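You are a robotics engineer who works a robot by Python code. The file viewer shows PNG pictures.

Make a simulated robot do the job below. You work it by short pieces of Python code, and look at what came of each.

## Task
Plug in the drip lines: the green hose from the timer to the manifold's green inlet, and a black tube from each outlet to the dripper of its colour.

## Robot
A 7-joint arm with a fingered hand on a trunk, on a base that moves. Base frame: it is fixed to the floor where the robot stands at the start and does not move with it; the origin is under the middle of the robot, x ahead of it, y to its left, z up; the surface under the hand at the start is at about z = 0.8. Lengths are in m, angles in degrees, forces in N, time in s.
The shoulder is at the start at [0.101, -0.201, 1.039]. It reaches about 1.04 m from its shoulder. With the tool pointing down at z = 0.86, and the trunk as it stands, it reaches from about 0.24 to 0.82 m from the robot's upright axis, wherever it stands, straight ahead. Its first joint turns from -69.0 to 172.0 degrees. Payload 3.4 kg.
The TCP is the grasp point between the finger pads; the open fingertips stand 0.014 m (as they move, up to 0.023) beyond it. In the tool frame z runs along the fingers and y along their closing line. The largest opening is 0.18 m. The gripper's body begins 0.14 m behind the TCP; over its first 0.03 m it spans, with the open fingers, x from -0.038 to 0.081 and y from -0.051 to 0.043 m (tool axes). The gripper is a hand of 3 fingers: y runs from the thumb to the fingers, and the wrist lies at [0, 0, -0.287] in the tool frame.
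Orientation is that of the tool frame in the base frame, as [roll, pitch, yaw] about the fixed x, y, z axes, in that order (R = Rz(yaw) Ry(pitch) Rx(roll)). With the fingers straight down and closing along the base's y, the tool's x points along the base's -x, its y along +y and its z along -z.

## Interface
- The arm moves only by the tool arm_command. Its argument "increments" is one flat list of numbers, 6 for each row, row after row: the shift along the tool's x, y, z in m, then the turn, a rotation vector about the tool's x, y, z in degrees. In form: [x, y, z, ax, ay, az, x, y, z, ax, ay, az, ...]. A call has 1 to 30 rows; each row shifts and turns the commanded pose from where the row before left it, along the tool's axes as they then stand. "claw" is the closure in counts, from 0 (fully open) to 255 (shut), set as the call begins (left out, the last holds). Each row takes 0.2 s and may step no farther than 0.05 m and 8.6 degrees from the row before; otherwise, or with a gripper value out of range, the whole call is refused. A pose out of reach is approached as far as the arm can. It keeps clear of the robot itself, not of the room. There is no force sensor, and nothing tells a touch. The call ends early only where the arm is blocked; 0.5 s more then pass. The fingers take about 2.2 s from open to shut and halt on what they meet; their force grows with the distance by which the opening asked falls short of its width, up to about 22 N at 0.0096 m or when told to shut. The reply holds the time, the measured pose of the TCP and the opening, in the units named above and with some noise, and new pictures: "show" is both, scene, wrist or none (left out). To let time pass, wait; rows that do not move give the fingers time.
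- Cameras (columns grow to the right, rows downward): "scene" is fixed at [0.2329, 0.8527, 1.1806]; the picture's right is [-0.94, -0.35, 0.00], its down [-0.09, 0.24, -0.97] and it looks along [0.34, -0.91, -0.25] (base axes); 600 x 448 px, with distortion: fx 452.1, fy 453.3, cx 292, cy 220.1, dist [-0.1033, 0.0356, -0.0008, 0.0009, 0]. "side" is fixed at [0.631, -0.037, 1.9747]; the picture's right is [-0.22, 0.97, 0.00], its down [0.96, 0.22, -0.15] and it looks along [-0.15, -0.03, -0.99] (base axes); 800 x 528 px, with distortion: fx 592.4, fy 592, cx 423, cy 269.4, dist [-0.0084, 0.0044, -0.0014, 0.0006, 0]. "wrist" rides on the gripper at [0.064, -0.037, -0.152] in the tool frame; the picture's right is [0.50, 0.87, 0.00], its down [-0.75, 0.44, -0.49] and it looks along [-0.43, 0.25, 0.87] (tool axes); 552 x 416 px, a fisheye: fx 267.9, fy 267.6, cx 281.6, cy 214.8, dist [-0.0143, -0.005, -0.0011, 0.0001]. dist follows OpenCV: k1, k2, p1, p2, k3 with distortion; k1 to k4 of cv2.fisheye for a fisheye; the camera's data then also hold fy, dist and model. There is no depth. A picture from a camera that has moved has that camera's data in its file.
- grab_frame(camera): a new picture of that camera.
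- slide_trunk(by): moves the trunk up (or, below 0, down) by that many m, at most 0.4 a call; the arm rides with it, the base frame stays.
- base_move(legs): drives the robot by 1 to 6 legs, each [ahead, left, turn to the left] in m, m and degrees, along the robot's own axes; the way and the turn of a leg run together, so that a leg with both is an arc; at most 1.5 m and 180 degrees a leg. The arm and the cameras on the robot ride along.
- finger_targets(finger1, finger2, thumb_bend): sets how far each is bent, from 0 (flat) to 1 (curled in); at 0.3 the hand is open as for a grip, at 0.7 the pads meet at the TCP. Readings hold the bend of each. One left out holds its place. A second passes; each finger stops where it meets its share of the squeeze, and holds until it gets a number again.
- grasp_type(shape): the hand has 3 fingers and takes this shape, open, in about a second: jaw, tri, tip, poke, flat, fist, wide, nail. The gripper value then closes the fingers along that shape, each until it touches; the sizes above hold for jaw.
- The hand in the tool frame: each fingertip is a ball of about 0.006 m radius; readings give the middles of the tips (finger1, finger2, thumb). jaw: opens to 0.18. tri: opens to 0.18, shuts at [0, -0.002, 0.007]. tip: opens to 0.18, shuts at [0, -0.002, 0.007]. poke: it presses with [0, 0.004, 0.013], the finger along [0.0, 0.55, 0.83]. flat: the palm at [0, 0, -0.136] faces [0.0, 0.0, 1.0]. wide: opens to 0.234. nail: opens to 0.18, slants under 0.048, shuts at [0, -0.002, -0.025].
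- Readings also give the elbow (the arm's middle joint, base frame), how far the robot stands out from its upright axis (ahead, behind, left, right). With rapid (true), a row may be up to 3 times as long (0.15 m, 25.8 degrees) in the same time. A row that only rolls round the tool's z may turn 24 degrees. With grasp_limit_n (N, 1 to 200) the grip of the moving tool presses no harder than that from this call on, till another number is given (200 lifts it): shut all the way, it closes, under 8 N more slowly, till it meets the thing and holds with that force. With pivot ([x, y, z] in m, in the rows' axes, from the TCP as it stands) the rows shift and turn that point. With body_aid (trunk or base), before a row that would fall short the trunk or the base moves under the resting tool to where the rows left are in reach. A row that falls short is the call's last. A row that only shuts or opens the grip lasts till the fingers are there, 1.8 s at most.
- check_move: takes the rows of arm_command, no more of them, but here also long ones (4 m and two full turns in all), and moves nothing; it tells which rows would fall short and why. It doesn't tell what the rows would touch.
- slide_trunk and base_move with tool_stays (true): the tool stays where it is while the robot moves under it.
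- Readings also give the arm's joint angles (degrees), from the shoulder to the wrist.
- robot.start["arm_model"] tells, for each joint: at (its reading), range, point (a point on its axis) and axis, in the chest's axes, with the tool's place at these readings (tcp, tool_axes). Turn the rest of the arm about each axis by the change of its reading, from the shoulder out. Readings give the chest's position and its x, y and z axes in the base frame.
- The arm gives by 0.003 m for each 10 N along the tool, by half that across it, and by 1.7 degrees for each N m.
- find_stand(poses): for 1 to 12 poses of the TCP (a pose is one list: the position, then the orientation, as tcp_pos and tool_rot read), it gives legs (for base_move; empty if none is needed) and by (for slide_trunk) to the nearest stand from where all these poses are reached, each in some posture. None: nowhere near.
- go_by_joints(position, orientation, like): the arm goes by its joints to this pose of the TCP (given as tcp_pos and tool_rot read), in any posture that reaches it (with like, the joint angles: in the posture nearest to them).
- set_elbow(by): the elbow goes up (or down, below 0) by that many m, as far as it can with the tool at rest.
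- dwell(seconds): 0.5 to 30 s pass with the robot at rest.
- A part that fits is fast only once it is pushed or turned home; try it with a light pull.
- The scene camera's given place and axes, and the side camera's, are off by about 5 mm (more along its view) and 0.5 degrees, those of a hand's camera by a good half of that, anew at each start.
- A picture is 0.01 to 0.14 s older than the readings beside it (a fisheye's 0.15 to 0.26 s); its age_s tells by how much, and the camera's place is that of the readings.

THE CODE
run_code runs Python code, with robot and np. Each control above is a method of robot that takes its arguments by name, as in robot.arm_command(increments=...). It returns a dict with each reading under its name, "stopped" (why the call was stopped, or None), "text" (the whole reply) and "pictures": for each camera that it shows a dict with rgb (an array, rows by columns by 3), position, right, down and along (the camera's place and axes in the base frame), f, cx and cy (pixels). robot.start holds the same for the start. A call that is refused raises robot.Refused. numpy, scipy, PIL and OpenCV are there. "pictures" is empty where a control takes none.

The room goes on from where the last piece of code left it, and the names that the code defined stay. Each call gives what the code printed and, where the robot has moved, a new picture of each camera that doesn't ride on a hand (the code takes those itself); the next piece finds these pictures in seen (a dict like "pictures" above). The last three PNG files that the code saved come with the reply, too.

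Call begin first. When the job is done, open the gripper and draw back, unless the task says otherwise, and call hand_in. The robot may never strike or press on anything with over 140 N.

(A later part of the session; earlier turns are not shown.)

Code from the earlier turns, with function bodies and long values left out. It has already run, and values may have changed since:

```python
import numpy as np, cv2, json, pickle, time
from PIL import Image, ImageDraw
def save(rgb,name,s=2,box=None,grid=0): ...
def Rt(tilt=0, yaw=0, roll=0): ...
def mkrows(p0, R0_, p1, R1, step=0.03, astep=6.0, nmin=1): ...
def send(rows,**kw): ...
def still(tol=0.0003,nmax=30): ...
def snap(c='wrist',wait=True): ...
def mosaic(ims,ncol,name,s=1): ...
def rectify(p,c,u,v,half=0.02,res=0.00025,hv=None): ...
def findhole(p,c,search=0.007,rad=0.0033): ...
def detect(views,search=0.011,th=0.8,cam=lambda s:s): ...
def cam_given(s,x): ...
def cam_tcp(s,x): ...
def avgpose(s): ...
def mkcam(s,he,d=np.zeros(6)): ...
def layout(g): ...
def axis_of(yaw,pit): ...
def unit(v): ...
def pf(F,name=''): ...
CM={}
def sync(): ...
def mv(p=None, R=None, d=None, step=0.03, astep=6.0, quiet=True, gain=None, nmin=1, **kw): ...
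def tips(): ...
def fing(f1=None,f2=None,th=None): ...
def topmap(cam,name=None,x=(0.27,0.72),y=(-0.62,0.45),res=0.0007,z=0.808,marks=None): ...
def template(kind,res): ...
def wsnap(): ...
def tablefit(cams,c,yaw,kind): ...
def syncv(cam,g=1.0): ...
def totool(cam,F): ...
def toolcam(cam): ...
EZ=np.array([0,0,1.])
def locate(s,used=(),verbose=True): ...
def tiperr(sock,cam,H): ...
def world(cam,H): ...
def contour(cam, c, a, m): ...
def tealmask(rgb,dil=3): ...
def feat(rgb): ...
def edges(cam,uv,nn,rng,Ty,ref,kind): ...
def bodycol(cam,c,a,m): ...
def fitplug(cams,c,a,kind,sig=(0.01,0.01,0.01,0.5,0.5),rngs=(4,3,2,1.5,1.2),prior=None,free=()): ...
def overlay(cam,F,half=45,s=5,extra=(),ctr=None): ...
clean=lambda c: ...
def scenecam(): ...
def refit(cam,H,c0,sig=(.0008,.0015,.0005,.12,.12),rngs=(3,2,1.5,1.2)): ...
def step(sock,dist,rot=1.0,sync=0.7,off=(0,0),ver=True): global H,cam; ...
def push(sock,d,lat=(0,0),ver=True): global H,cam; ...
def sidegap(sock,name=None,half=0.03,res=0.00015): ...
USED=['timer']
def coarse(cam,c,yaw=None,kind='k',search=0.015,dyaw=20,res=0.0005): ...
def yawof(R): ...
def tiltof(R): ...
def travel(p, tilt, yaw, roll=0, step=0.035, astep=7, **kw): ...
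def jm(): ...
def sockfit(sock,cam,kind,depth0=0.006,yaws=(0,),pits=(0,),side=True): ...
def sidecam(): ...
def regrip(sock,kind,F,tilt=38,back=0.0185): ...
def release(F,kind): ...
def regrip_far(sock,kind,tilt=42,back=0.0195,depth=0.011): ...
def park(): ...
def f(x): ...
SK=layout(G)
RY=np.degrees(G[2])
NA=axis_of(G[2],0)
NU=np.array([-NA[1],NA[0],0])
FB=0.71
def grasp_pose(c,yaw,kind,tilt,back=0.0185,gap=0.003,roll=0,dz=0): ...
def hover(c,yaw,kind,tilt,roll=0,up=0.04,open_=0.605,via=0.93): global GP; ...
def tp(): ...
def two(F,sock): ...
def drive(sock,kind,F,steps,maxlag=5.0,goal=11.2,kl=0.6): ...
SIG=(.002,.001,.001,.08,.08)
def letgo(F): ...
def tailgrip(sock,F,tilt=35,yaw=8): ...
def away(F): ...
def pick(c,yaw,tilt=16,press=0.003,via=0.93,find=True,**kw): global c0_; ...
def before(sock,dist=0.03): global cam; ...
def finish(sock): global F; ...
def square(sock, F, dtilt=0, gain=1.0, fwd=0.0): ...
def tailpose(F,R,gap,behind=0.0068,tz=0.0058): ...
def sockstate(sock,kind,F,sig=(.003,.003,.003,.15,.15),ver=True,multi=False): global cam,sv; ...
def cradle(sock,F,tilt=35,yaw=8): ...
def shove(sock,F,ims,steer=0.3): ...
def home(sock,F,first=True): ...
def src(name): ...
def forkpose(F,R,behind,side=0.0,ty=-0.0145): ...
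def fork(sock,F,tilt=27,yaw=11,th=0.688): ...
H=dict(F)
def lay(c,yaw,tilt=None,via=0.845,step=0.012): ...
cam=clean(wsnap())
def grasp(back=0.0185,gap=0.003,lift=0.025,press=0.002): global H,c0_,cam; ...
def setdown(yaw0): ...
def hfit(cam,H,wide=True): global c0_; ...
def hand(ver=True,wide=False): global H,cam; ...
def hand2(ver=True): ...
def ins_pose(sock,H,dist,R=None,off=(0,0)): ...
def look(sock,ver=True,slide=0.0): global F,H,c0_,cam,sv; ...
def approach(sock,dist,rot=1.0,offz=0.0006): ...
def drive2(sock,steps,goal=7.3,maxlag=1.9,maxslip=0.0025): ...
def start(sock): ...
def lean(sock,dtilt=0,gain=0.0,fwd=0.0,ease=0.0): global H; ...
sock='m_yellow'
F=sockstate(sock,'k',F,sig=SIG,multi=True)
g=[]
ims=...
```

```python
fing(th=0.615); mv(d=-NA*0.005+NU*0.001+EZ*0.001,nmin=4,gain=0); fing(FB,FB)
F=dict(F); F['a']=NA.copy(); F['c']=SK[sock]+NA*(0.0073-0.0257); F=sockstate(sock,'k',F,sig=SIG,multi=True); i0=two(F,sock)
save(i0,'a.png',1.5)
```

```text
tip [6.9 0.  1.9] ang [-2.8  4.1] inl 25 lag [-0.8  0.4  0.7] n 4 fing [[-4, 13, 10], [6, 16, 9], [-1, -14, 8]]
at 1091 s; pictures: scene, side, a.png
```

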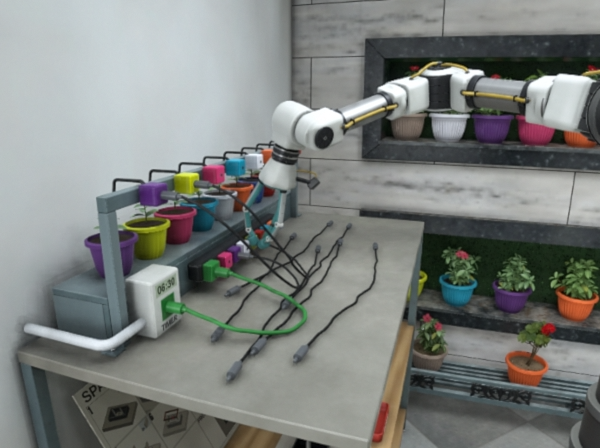

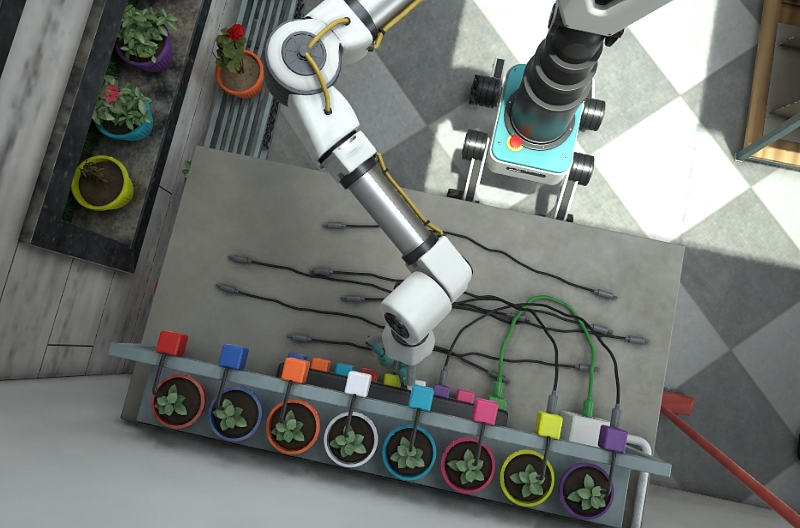

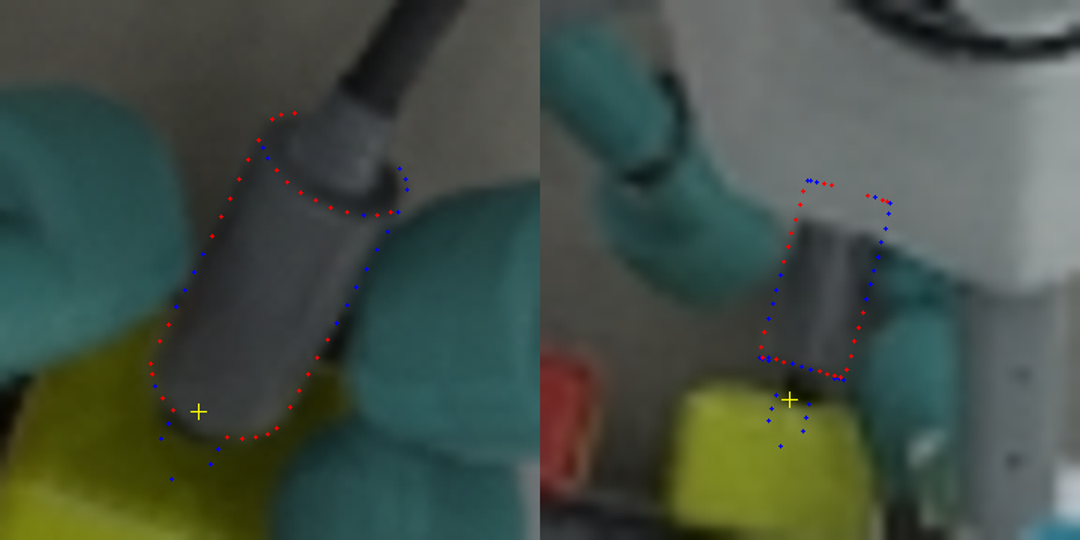

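```python
F,ims=fork(sock,F); mosaic(ims+[two(F,sock)],2,'a.png')
```

```text
tip [ 7.4 -0.4  1.4] ang [-3.6  4.1] inl 29 lag [-1.7  0.   0.5] n 4 fing [[-42, 15, -5], [-27, 12, 3], [-21, -16, -1]]
[12.7, 7.7, 7.2, -3.2, 3.0, 5.1, 0.2, -11.9, 7.0]
tip [ 8.2  1.8 -2. ] ang [ 1.8 -6. ] inl 24 lag [ 0.6 -0.4 -0.1] n 5 fing [[-36, 12, -14], [-24, 9, -3], [-23, -5, -7]]
fork middle [-23.5   1.7  -5. ]
tip [ 9.6 -1.2  0. ] ang [-2.6  2.7] inl 17 lag [-1.  -0.3  0.2] n 5 fing [[-39, 9, -4], [-25, 8, 3], [-22, -8, 0]]
at 1102 s; pictures: scene, side, a.png
```

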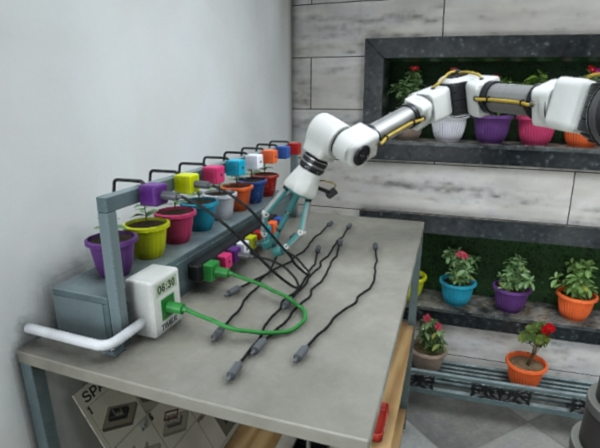

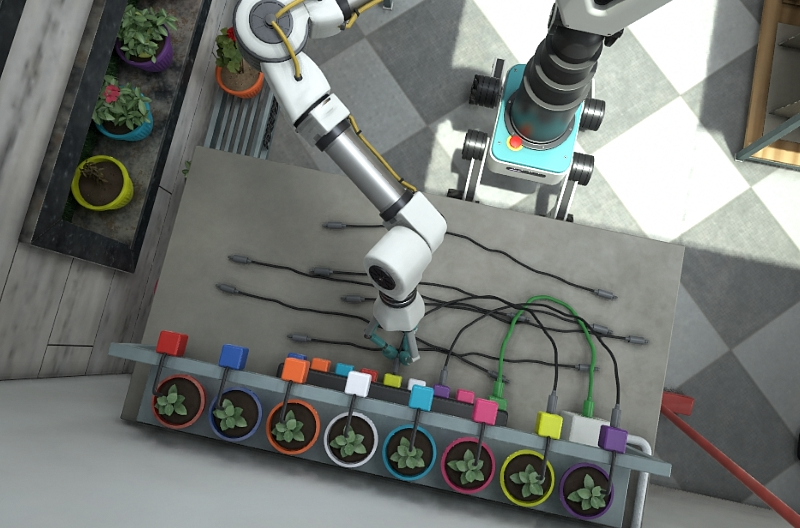

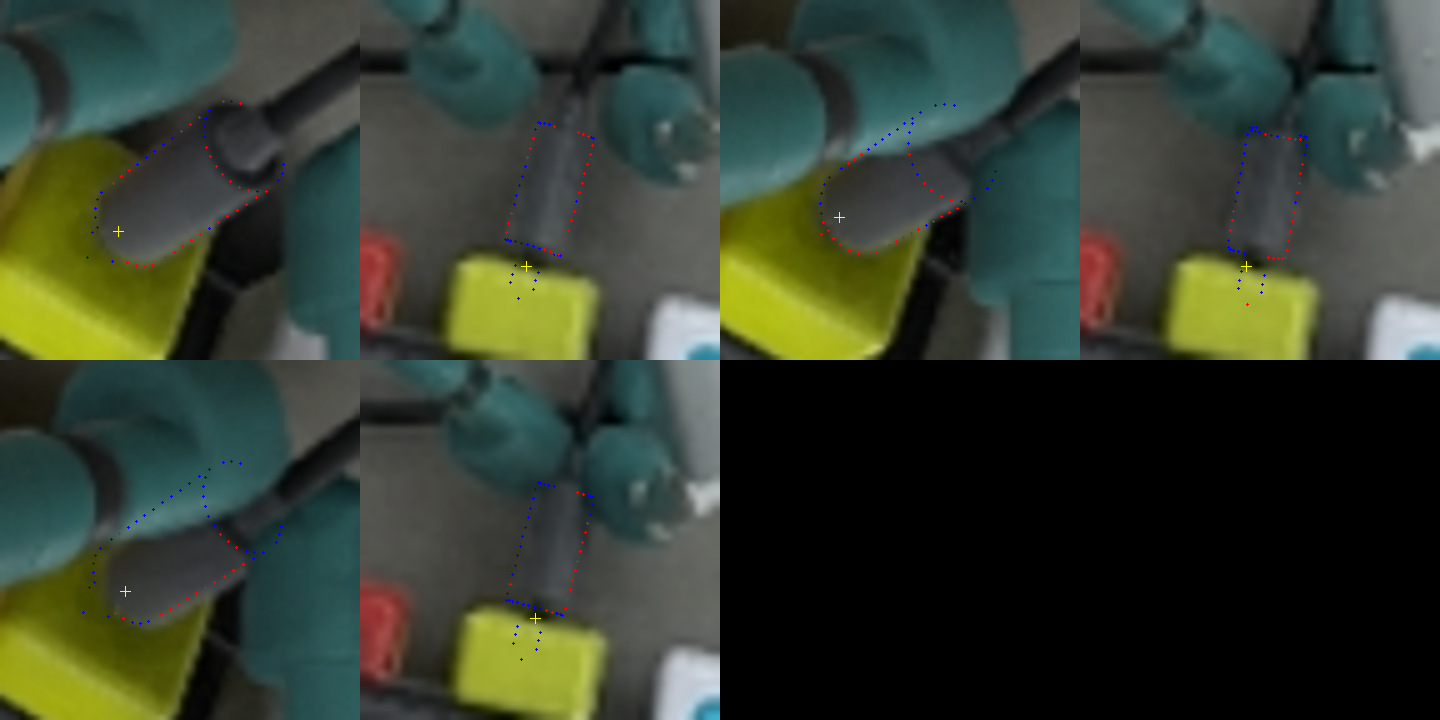

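```python
def fabs(sock):
    T=(cam['tR2']@tips().T).T+cam['tp2']; return (T-SK[sock])@np.array([NA,NU,EZ]).T*1000
print(fabs(sock).round(1))
open('lib20.py','w').write('''
def shove(sock,maxlag=7.5,n=12,zt=-1.2):
    global cam
    g=[]; ims=[]; last=None; ok=False
    for i in range(n):
        cam=locate(snap(),USED+[sock],verbose=False); A=fabs(sock); lag=(cam['tp2']-CM['p'])*1000; mid=(A[1]+A[2])/2
        print('fork',mid.round(1),'half %.1f'%((A[1,1]-A[2,1])/2),'front %.1f thumb %.1f'%(A[1,0],A[2,0]),'lag',lag.round(1),'n',cam['n'])
        g.append(sidegap(sock))
        if last is not None and last[0]<-3 and lag[0]>last[0]+0.2 and mid[0]>-33.5: print('click?')
        if lag[0]<-maxlag or (mid[0]>-31.8 and lag[0]<-4.5) or max(A[1,0],A[2,0])>-27: break
        last=lag
        lat=np.array([0,np.clip(-mid[1]*0.4,-.6,.6),np.clip((zt-mid[2])*0.4,-.6,.6)])/1000
        if abs(lag[1])>1.8 and lat[1]*lag[1]<0: lat[1]=0
        if abs(lag[2])>1.8 and lat[2]*lag[2]<0: lat[2]=0
        mv(d=NA*0.002+lat,nmin=2,gain=0)
    mosaic(g[-8:],8,'b.png',0.65); save(np.array(Image.fromarray(cam['rgb']).crop((200,130,340,270)).resize((560,560),Image.BICUBIC)),'a.png',1)
''')
exec(compile(open('lib20.py').read(),'lib20.py','exec'))
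shove(sock)
```

```text
[[-53.9  10.8  -7. ]
 [-41.2   8.8   0.7]
 [-37.9  -6.7  -2.2]]
fork [-39.6   1.   -0.8] half 7.8 front -41.2 thumb -37.9 lag [-1.  -0.3  0.2] n 5
fork [-38.5   1.1  -0.2] half 7.5 front -38.9 thumb -38.0 lag [-1.9 -0.2 -0.2] n 5
fork [-37.3   0.2  -0.8] half 7.2 front -38.6 thumb -36.1 lag [-2.5 -0.3 -0.3] n 5
fork [-36.    1.3  -2.6] half 7.7 front -36.6 thumb -35.4 lag [-3.7  0.2 -0.9] n 5
fork [-33.4   1.4  -2.2] half 7.7 front -34.0 thumb -32.7 lag [-3.   0.9 -1. ] n 5
click?
fork [-32.2   0.5  -1.6] half 7.7 front -32.9 thumb -31.6 lag [-3.9  0.4 -0.8] n 5
fork [-32.3  -0.5  -1.8] half 7.4 front -33.0 thumb -31.7 lag [-5.4  1.2 -1.6] n 5
fork [-32.3   0.3  -2.5] half 6.9 front -33.7 thumb -30.9 lag [-6.5 -0.5 -2.3] n 5
fork [-31.9   0.4  -3. ] half 6.9 front -33.3 thumb -30.5 lag [-8.1 -0.4 -2.8] n 5
at 1116 s; pictures: scene, side, b.png, a.png
```

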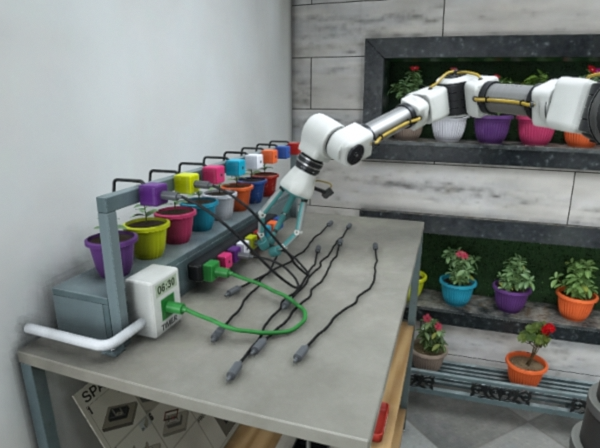

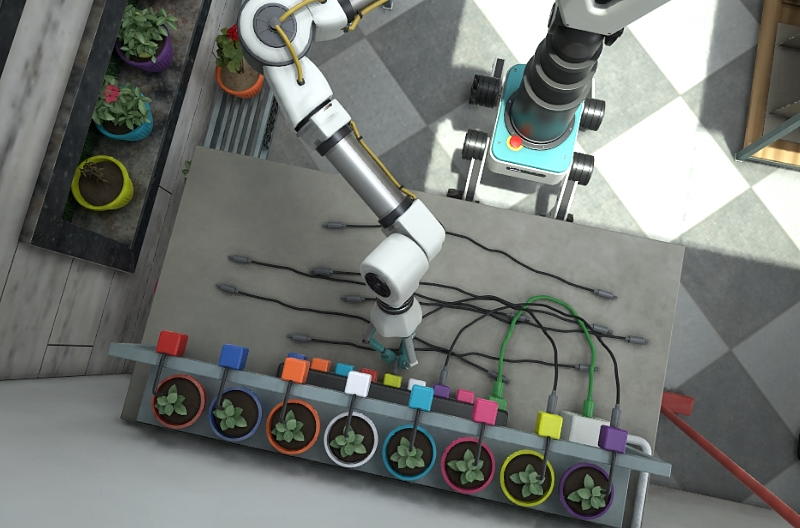

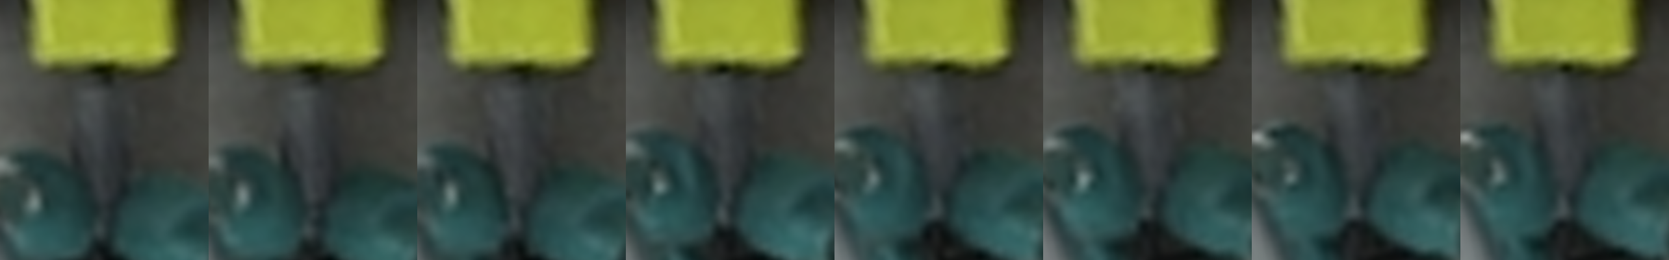

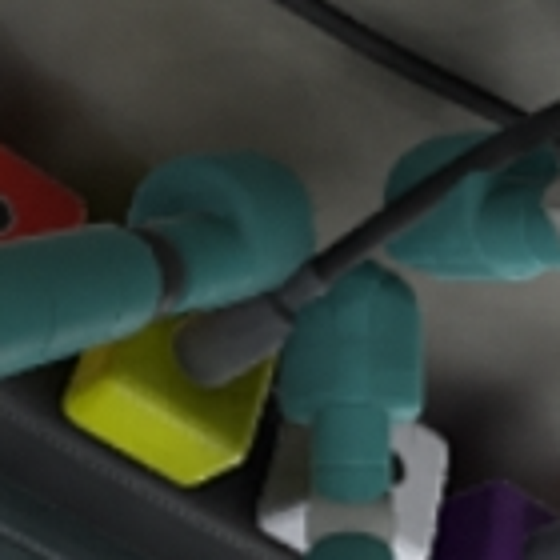

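```python
open('lib21.py','w').write('''
def finish(sock):
    global F
    lag=(locate(snap(),USED+[sock],verbose=False)['tp2']-CM['p'])
    mv(d=lag*[1,0.7,0.7]-NA*0.002,nmin=4,gain=0); fing(th=0.62); mv(d=CM['R']@[0,0.004,0],nmin=3,gain=0)
    F=dict(F); F['c']=SK[sock]-NA*0.0142; F['a']=NA.copy(); F=sockstate(sock,'k',F,sig=SIG); im=two(F,sock)
    mv(d=[-0.004,0,0.02],step=0.006,gain=0); mv(d=[-0.02,0,0.025],step=0.012,gain=0)
    if F['tip'][0]>10.6: USED.append(sock); print('SEATED')
    else: print('NOT SEATED')
    return im
''')
exec(compile(open('lib21.py').read(),'lib21.py','exec'))
t=open('lib20.py').read().replace("(mid[0]>-31.8 and lag[0]<-4.5)","(mid[0]>-33.0 and lag[0]<-4.8)"); open('lib20.py','w').write(t); exec(compile(t,'lib20.py','exec'))
save(finish(sock),'a.png',1.3)
travel([0.50,-0.085,1.0],15,0); park(); topmap(sidecam(),'b.png'); mosaic([sidegap(s) for s in USED],8,'c.png',0.7)
```

```text
tip [ 9.   1.4 -1.1] ang [ 2.5 -4.1] inl 23 lag [ 0.2 -0.2  0.4] n 4 fing [[-30, 14, -11], [-16, 10, -1], [-14, -16, -5]]
NOT SEATED
at 1131 s; pictures: scene, side, a.png, b.png, c.png
```

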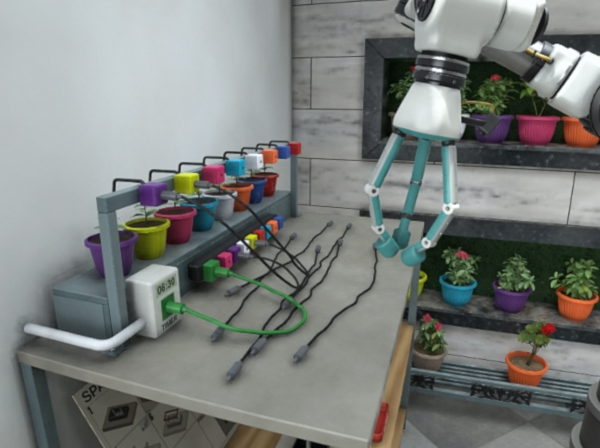

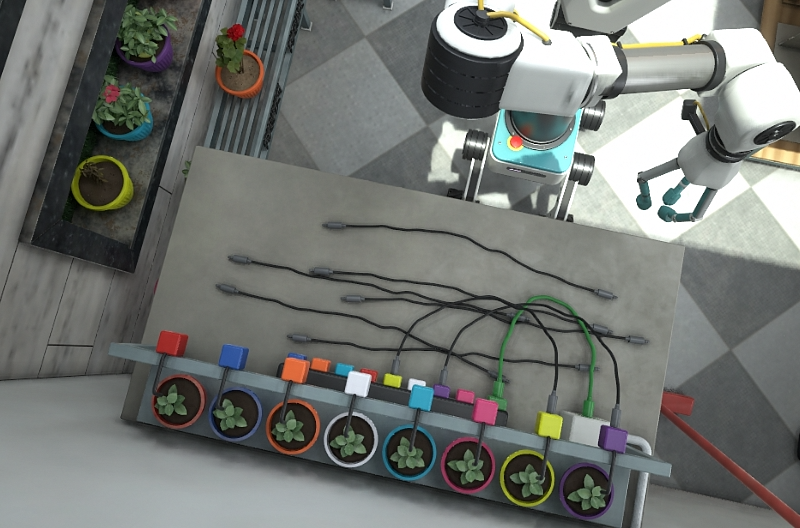

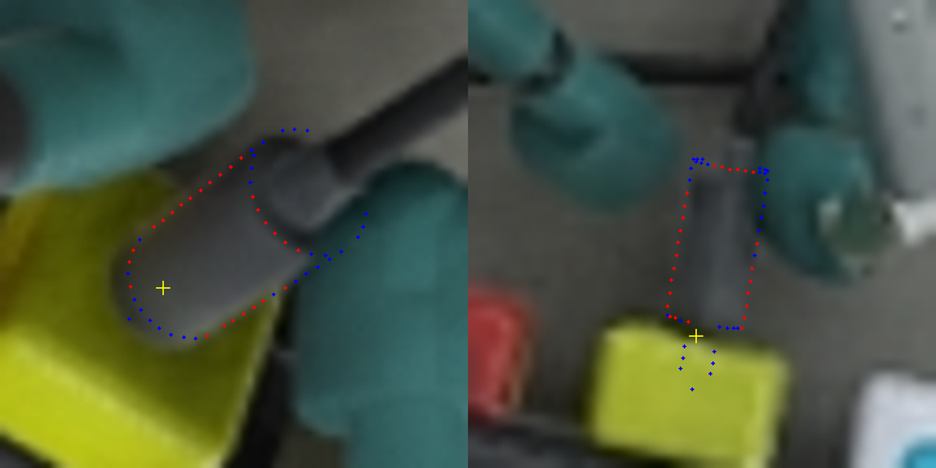

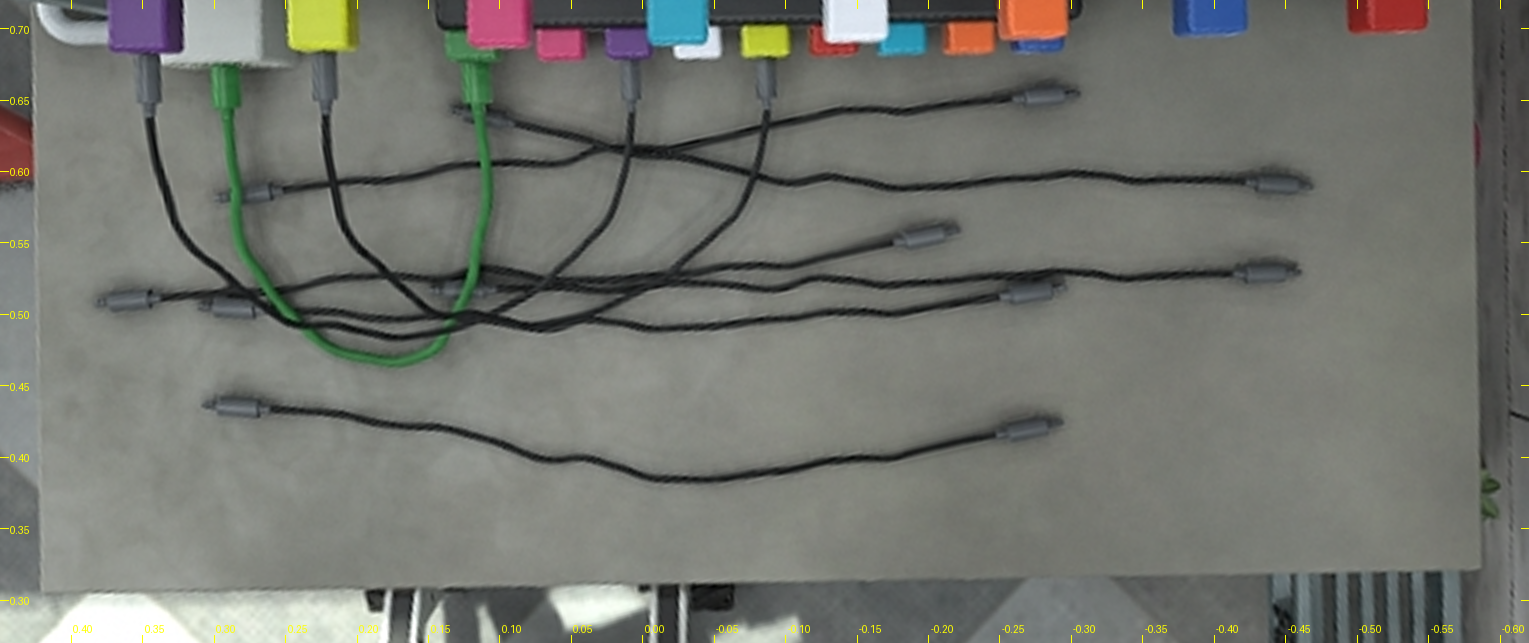

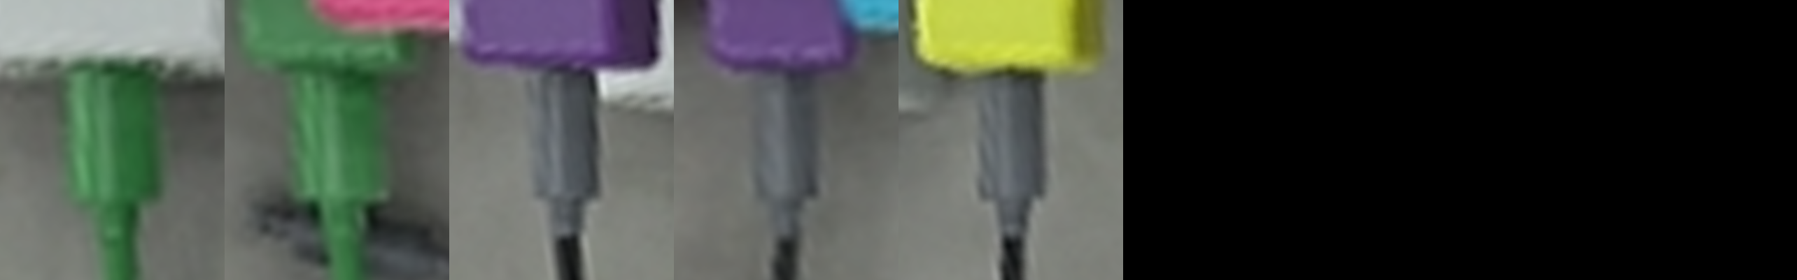

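```python
open('lib22.py','w').write('''
def seat(socks,name='c.png',n=3):
    svs=[sidecam() for i in range(n)]; out=[]; res=0.00015
    for s in socks:
        im=np.mean([rectify(v,SK[s]-NA*0.02,-NU,-NA,0.015,res,0.03).astype(float) for v in svs],0)
        h,w=im.shape[:2]; L=im.mean(2); best=None
        dist=(np.arange(h)-h/2)*res*1000+20
        for j in range(w//2-20,w//2+21,4):
            pr=cv2.GaussianBlur(L[:,j-6:j+7].mean(1)[:,None],(1,0),3).ravel() if False else np.convolve(L[:,j-6:j+7].mean(1),np.ones(7)/7,'same')
            d=np.r_[np.zeros(8),pr[:-16]-pr[16:],np.zeros(8)]; d[(dist<30)|(dist>46)]=0; i=d.argmax()
            if best is None or d[i]>best[0]: best=(d[i],dist[i])
        print(s,'tail end %.1f (contrast %.0f)'%(best[1],best[0]))
        im=np.clip(im*1.4,0,255).astype(np.uint8)
        for dd in (0,27.4,35.4): im[int((dd-20)/1000/res+h/2),:25]=(255,0,0); im[int((dd-20)/1000/res+h/2),-25:]=(255,0,0)
        out.append(im)
    mosaic(out,9,name,1)
''')
exec(compile(open('lib22.py').read(),'lib22.py','exec'))
seat(USED+['m_yellow'])
```

```text
timer tail end 35.7 (contrast 23)
m_green tail end 38.8 (contrast 21)
d_purple tail end 35.5 (contrast 74)
m_purple tail end 35.8 (contrast 49)
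d_yellow tail end 35.7 (contrast 67)
m_yellow tail end 35.4 (contrast 63)
at 1131 s; pictures: c.png
```

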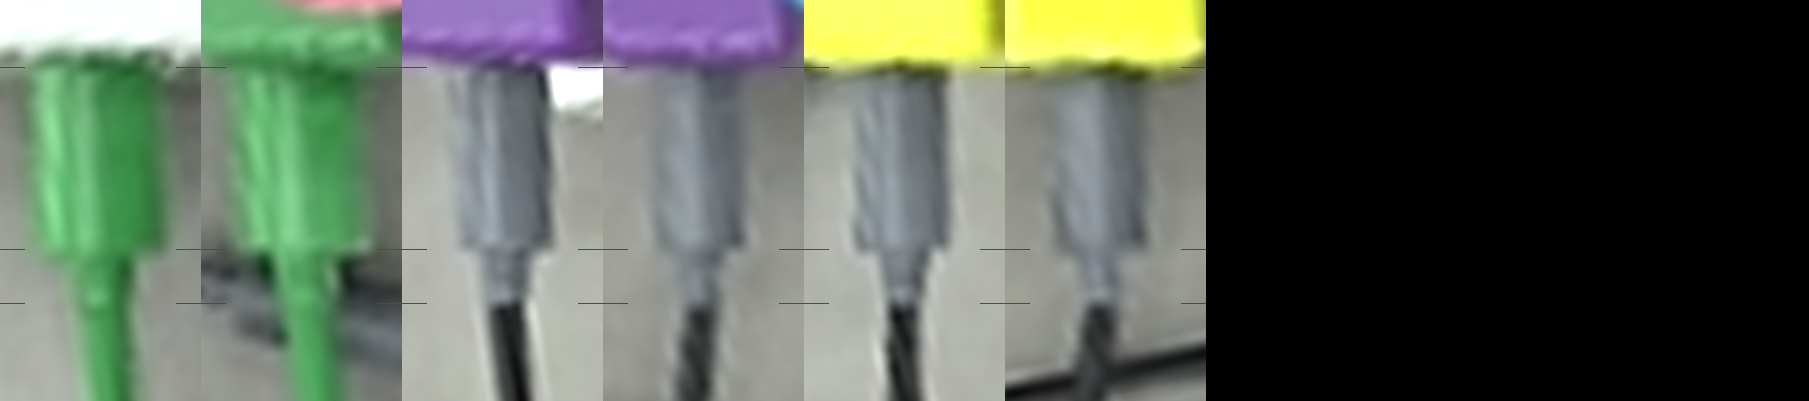

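```python
USED.append('m_yellow')
pick([0.421,-0.27],-80,tilt=16,roll=-7,press=0.004,via=0.93)
```

```text
side 0.086 [ 0.419  -0.269   0.8055] -78.0
hover c [ 0.4191 -0.2693  0.8055] yaw -78.1 pit 0.5 sd [0.08 0.17 0.2 ] [0.4 0.4] inl 37
score 0.104 shift [ 0.1 -0.3  0. ] J (array([ 116.1,   60.6, -123.1,  118.6,   84.5,  -88.2,   42.8]), np.float64(23.900000000000006)) elbow [0.1681, -0.3936, 1.231]
down lag [-1.8  0.2 -0.4]
in tool [ -4.5 -11.1  14.6] [-0.964  0.009  0.264] inl 23 tips [6.3, 3.4, 6.1, -4.5, 1.3, 5.5, 0.1, -29.2, 8.0]
press lag [-1.3 -0.1  1. ] [3.0, 1.2, 4.5, -6.0, 1.9, 6.9, 0.1, -29.2, 8.0]
closed lag [-1.3  0.7  2.9] [1.8, 1.7, 5.6, -7.0, 2.8, 6.5, 0.1, -20.3, 10.0]
closed c [-0.0071 -0.0079  0.0128] yaw 178.7 pit 15.4 sd [0.46 0.19 0.92] [0.6 0.6] inl 16
lag [-1.3  0.7  2.9] tips [1.8, 1.7, 5.6, -7.0, 2.8, 6.5, 0.1, -20.3, 10.0]
H [-5.8 -7.  12.9] 180.7 11.7 inl 22 [3.7, 5.6, 6.4, -5.6, 2.7, 6.8, 0.0, -18.1, 10.4] Jm 25
span 22.3
at 1154 s; pictures: scene, side, a.png
```

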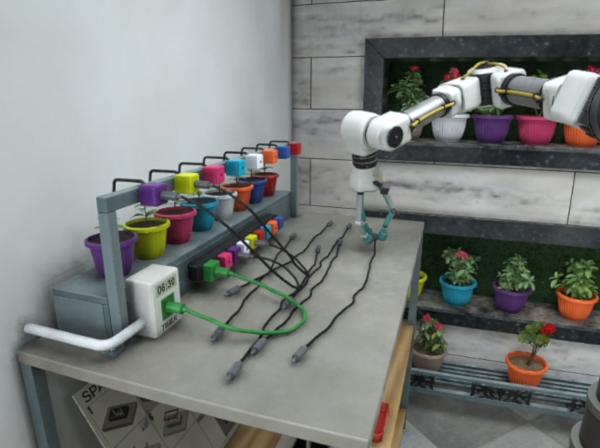

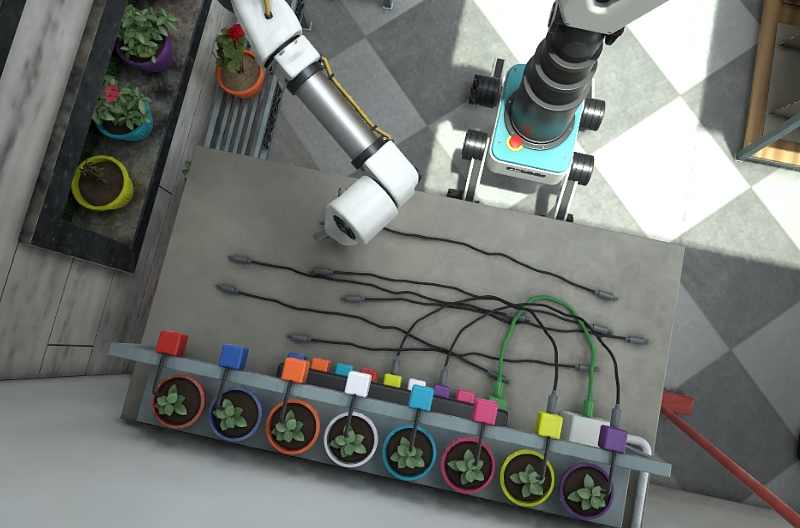

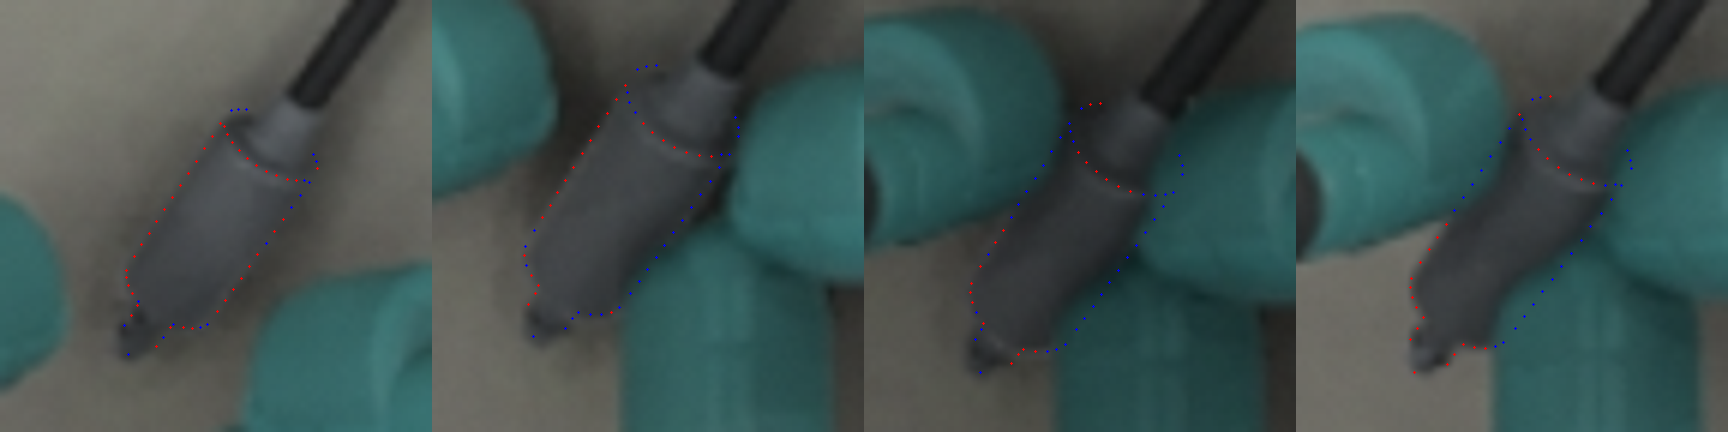

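```python
travel([0.52,-0.18,0.88],14,-35,step=0.02); i1=hand()
travel([0.575,-0.05,0.895],14,0,step=0.02); i2=hand()
mosaic([i1,i2],2,'a.png')
```

```text
H [-6. -7. 13.] 180.0 11.4 inl 22 [3.7, 5.6, 6.4, -5.1, 2.9, 6.5, 0.0, -18.1, 10.4] Jm 27
H [-6.  -7.  12.9] 179.9 10.7 inl 21 [5.6, 5.6, 6.9, -5.1, 2.9, 6.5, 0.0, -18.1, 10.4] Jm 35
at 1160 s; pictures: scene, side, a.png
```

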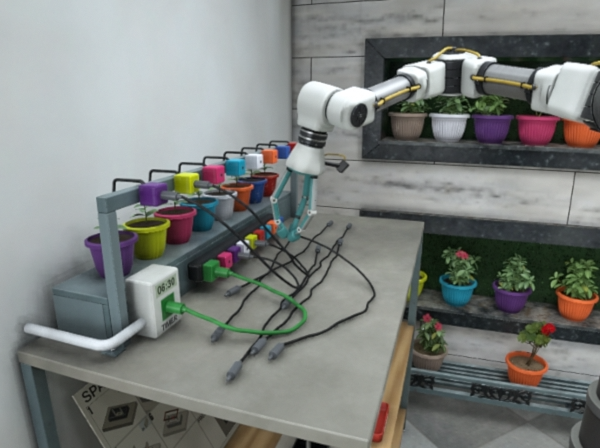

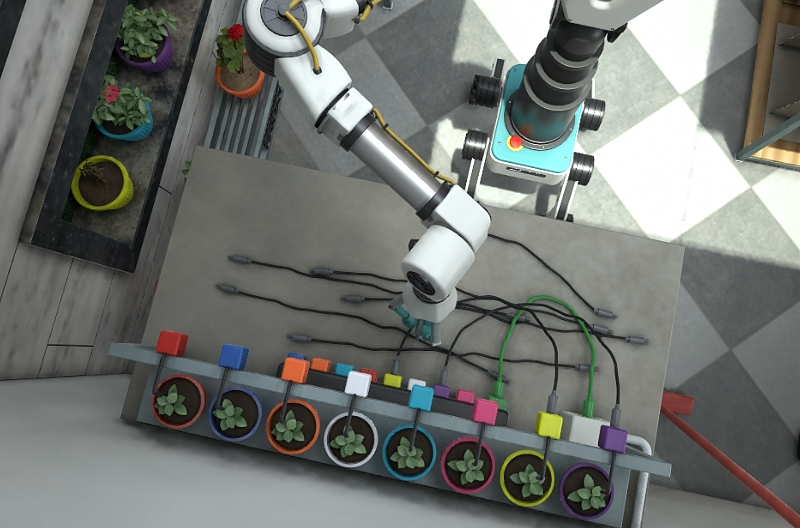

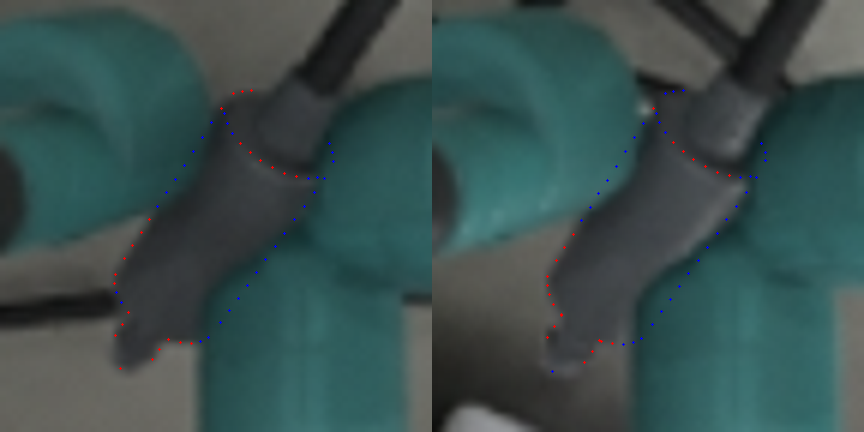

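```python
sock='m_pink'
travel([0.60,0.06,0.89],12,0,step=0.02); i1=hand(); i2=before(sock)
start(sock)
```

```text
H [-6.  -6.8 13.1] 179.0 10.2 inl 20 [5.6, 5.6, 6.9, -5.1, 2.9, 6.5, 0.0, -18.1, 10.4] Jm 38
H [-6.  -6.8 13.4] 178.7 10.2 inl 20 [5.6, 5.6, 6.9, -5.1, 2.9, 6.5, 0.0, -18.1, 10.4] Jm 38
H [-6.3 -6.5 13.4] 180.6 9.7 inl 21 [5.6, 5.6, 6.9, -5.1, 2.9, 6.5, 0.0, -18.1, 10.4] Jm 38
before (array([-28.4183,  -1.0338,  -0.4816]), array([-1.7127,  0.693 ])) 3
H [-6.4 -6.6 13.2] 179.6 8.2 inl 19 tip [-13.1   0.6   1.3] ang [0.7 1.4] lag [-1.1  0.4 -0.1] n 2 tilt 10
H [-6.2 -7.2 13.4] 179.6 10.0 inl 19 tip [-5.3 -0.5  0. ] ang [ 0.8 -0.9] lag [-0.2 -0.2  0.4] n 2 tilt 9
H [-6.2 -7.1 13.2] 180.0 8.9 inl 16 tip [-2.8 -0.1  0.9] ang [0.3 0. ] lag [ 0.2 -0.1 -0.3] n 2 tilt 9
corr [ 0.8  0.1 -0.5]
H [-6.3 -7.3 13.4] 180.8 8.5 inl 21 tip [ 1.2 -0.4  0.9] ang [-0.6  0.6] lag [0.  0.2 0.4] n 2 tilt 9
H [-5.8 -6.9 13. ] 183.3 10.3 inl 17 tip [ 2.5 -0.8  0.6] ang [-3.  -1.3] lag [-0.   0.5  0.5] n 2 tilt 9
H [-5.9 -6.6 13.4] 181.9 8.5 inl 15 tip [4.1 0.2 0.6] ang [-1.7  0.4] lag [-0.6  0.4 -0.1] n 2 tilt 9
H [-5.2 -6.9 13.2] 181.9 9.6 inl 17 tip [4.4 0.5 0.3] ang [-1.7 -0.8] lag [-1.5  0.9  0.2] n 2 tilt 9
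H [-4.7 -6.7 13.4] 182.4 9.3 inl 15 tip [6.1 0.1 0.3] ang [-2.1 -0.5] lag [-1.3  0.3  0.3] n 2 tilt 9
H [-3.5 -7.3 13.5] 180.6 7.8 inl 16 tip [ 7.1 -0.1 -0.2] ang [-0.4  0.9] lag [-1.1 -0.1 -0.7] n 2 tilt 9
at 1188 s; pictures: scene, side, a.png, b.png
```

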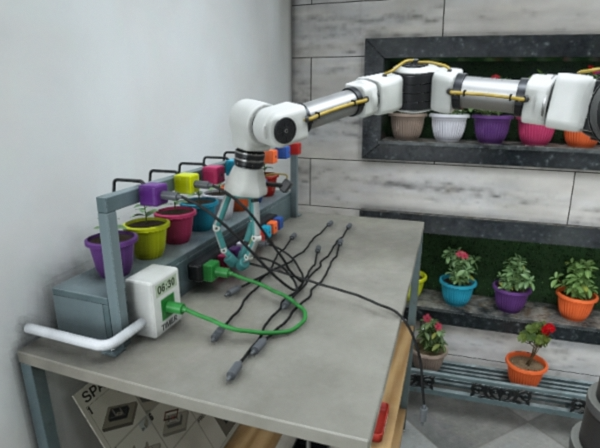

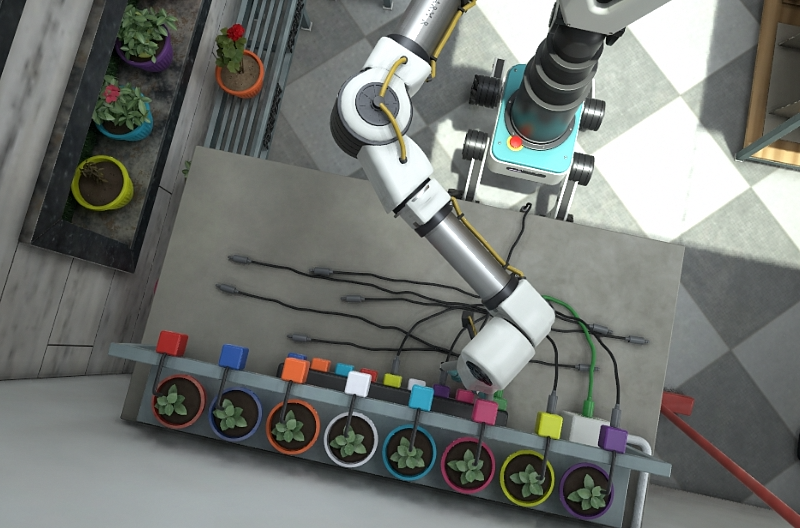

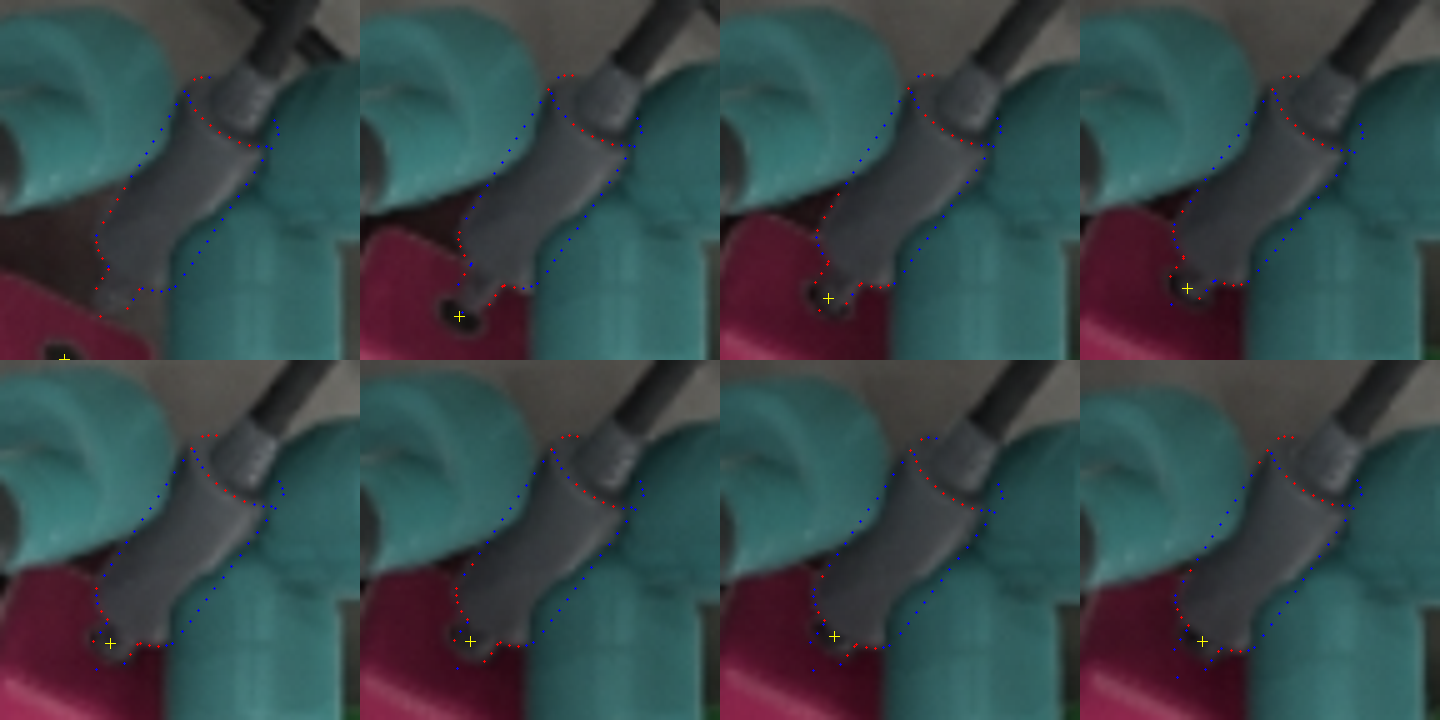

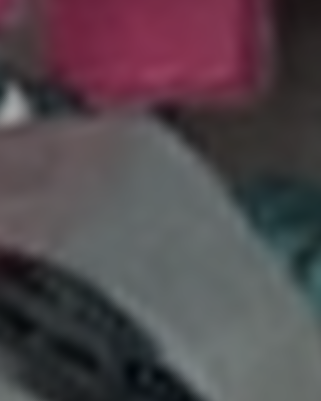

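```python
open('lib23.py','w').write('''
def fabs(sock):
    T=(cam['tR2']@tips().T).T+cam['tp2']; return (T-SK[sock])@np.array([NA,NU,EZ]).T*1000
def letgo(sock):
    global F
    mv(d=F['lag']/1000*0.8,nmin=3,gain=0); fing(th=0.615); mv(d=CM['R']@[0,0.003,0],nmin=3,gain=0); fing(FB,FB)
    F=sockstate(sock,'k',F,sig=SIG,multi=True); return two(F,sock)
def fork(sock,tilt=27,yaw=11,th=0.688,zt=-1.2):
    global F,cam
    R=Rt(tilt,RY+yaw); mv(forkpose(F,R,0.009,0.005),R,step=0.004,astep=3,gain=0); fing(0.66,FB)
    F=sockstate(sock,'k',F,sig=SIG,multi=True); syncv(cam); ims=[two(F,sock)]
    if F['tip'][0]<3.5 or abs(F['ang']).max()>12 or F['inl']<15: save(ims[0],'a.png',1.5); raise RuntimeError('check by eye')
    mv(forkpose(F,R,0.0085),R,step=0.003,gain=0); fing(th=0.667); mv(d=-NU*0.0012,nmin=2,gain=0); fing(th=th)
    for i in range(2):
        cam=locate(snap(),USED+[sock],verbose=False); A=fabs(sock); mid=(A[1]+A[2])/2; print('fork middle',mid.round(1),'half %.1f'%((A[1,1]-A[2,1])/2),'lag',((cam['tp2']-CM['p'])*1000).round(1))
        mv(d=-NU*np.clip(mid[1]*0.7,-2,2)/1000+EZ*np.clip((zt-mid[2])*0.7,-2,2)/1000+NA*0.001,step=0.002,nmin=2,gain=0)
    cam=locate(snap(),USED+[sock],verbose=False); sv_=sidecam()
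    ims.append(np.hstack([overlay(cam,F,36,5,extra=[SK[sock]]),overlay(sv_,F,22,8.2,extra=[SK[sock]])[:360,:360]]))
    return ims
''')
exec(compile(open('lib23.py').read(),'lib23.py','exec'))
i0=letgo(sock); ims=fork(sock); mosaic([i0]+ims,2,'a.png')
```

```text
tip [ 4.5 -0.8  2.5] ang [0.8 4.2] inl 18 lag [-0.2  0.5  0.8] n 2 fing [[-6, 14, 5], [3, 13, 7], [-2, -15, 5]]
tip [ 5.5 -0.1  0.8] ang [0.8 4.3] inl 31 lag [-0.   0.6  0.7] n 2 fing [[-40, 16, -4], [-25, 12, 3], [-22, -16, 0]]
fork middle [-43.7   0.8  -3.1] half 6.5 lag [ 0.4  0.3 -0.9]
fork middle [-43.   -0.3  -1.1] half 6.5 lag [ 0.1 -0.2 -0.2]
at 1203 s; pictures: scene, side, a.png
```

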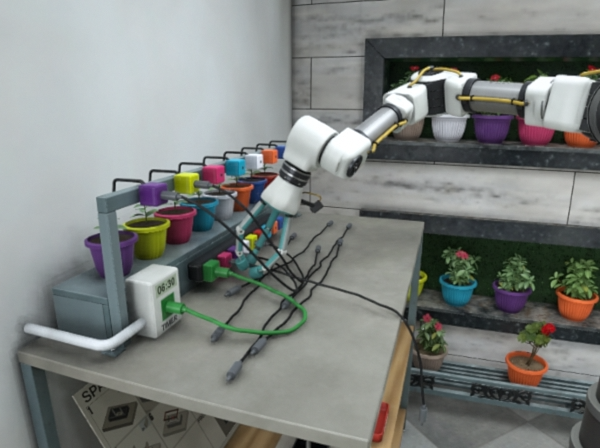

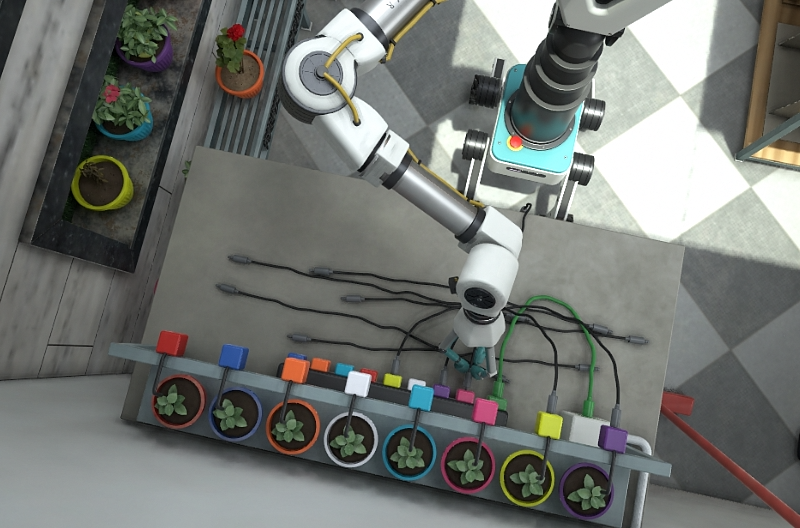

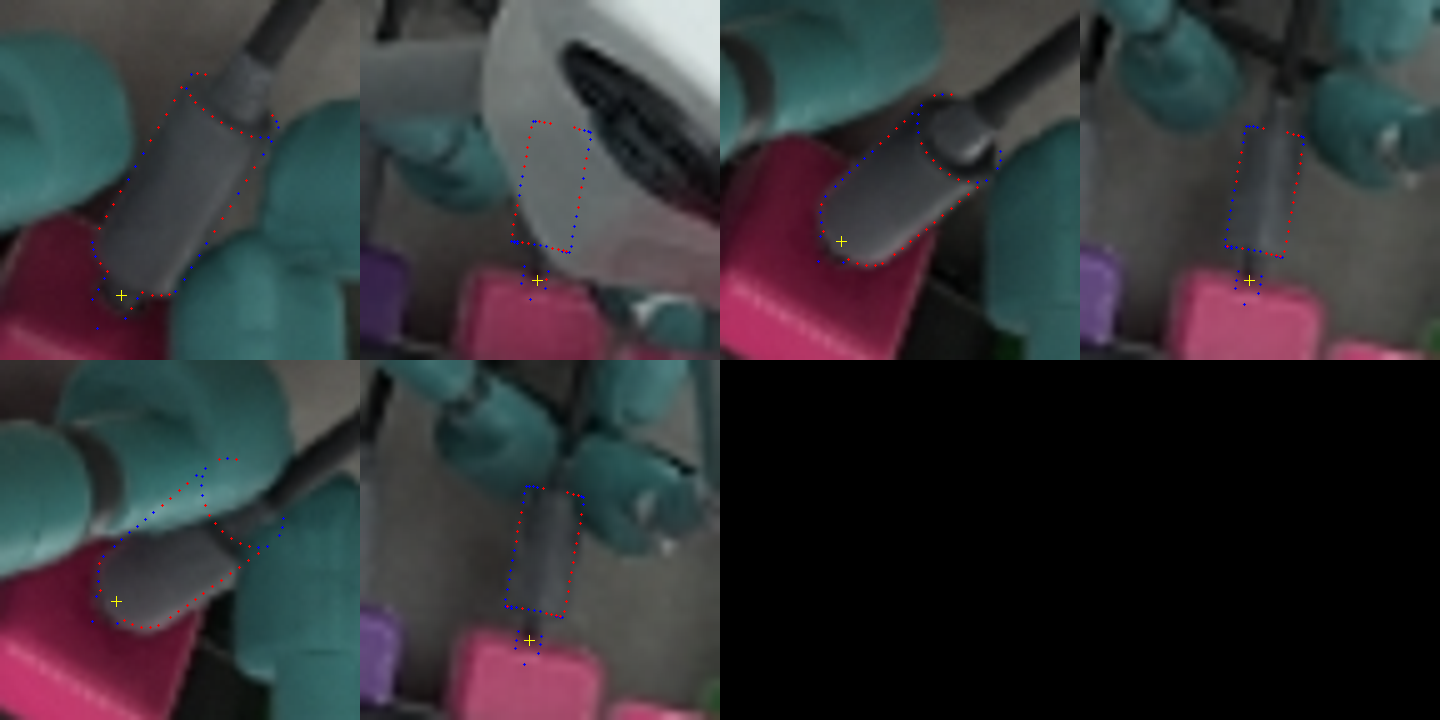

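```python
shove(sock,n=14)
```

```text
fork [-42.9  -0.3  -1.1] half 6.5 front -42.9 thumb -42.9 lag [-0.8 -0.4 -0.2] n 2
fork [-42.1   0.8  -1.7] half 7.2 front -42.2 thumb -42.0 lag [-1.8 -0.1 -0.7] n 2
fork [-39.   -2.5  -1.3] half 6.1 front -40.0 thumb -38.0 lag [-0.7  0.9 -0.8] n 2
fork [-38.7  -2.5  -1.2] half 6.1 front -39.7 thumb -37.8 lag [-2.5  0.3 -0.7] n 2
fork [-36.9   0.8  -2.4] half 6.8 front -37.5 thumb -36.4 lag [-2.9  1.2 -1.5] n 2
fork [-36.6   0.8  -2.1] half 6.8 front -37.1 thumb -36.1 lag [-4.6  1.4 -1.6] n 2
fork [-32.7   0.   -4. ] half 5.9 front -33.8 thumb -31.6 lag [-3.6  0.7 -1.7] n 2
click?
fork [-31.5  -0.1  -4.1] half 5.9 front -32.6 thumb -30.5 lag [-4.4  0.6 -2.4] n 2
fork [-32.1   1.1  -3.8] half 5.6 front -33.2 thumb -31.0 lag [-5.9  0.5 -3.2] n 2
at 1219 s; pictures: scene, side, b.png, a.png
```

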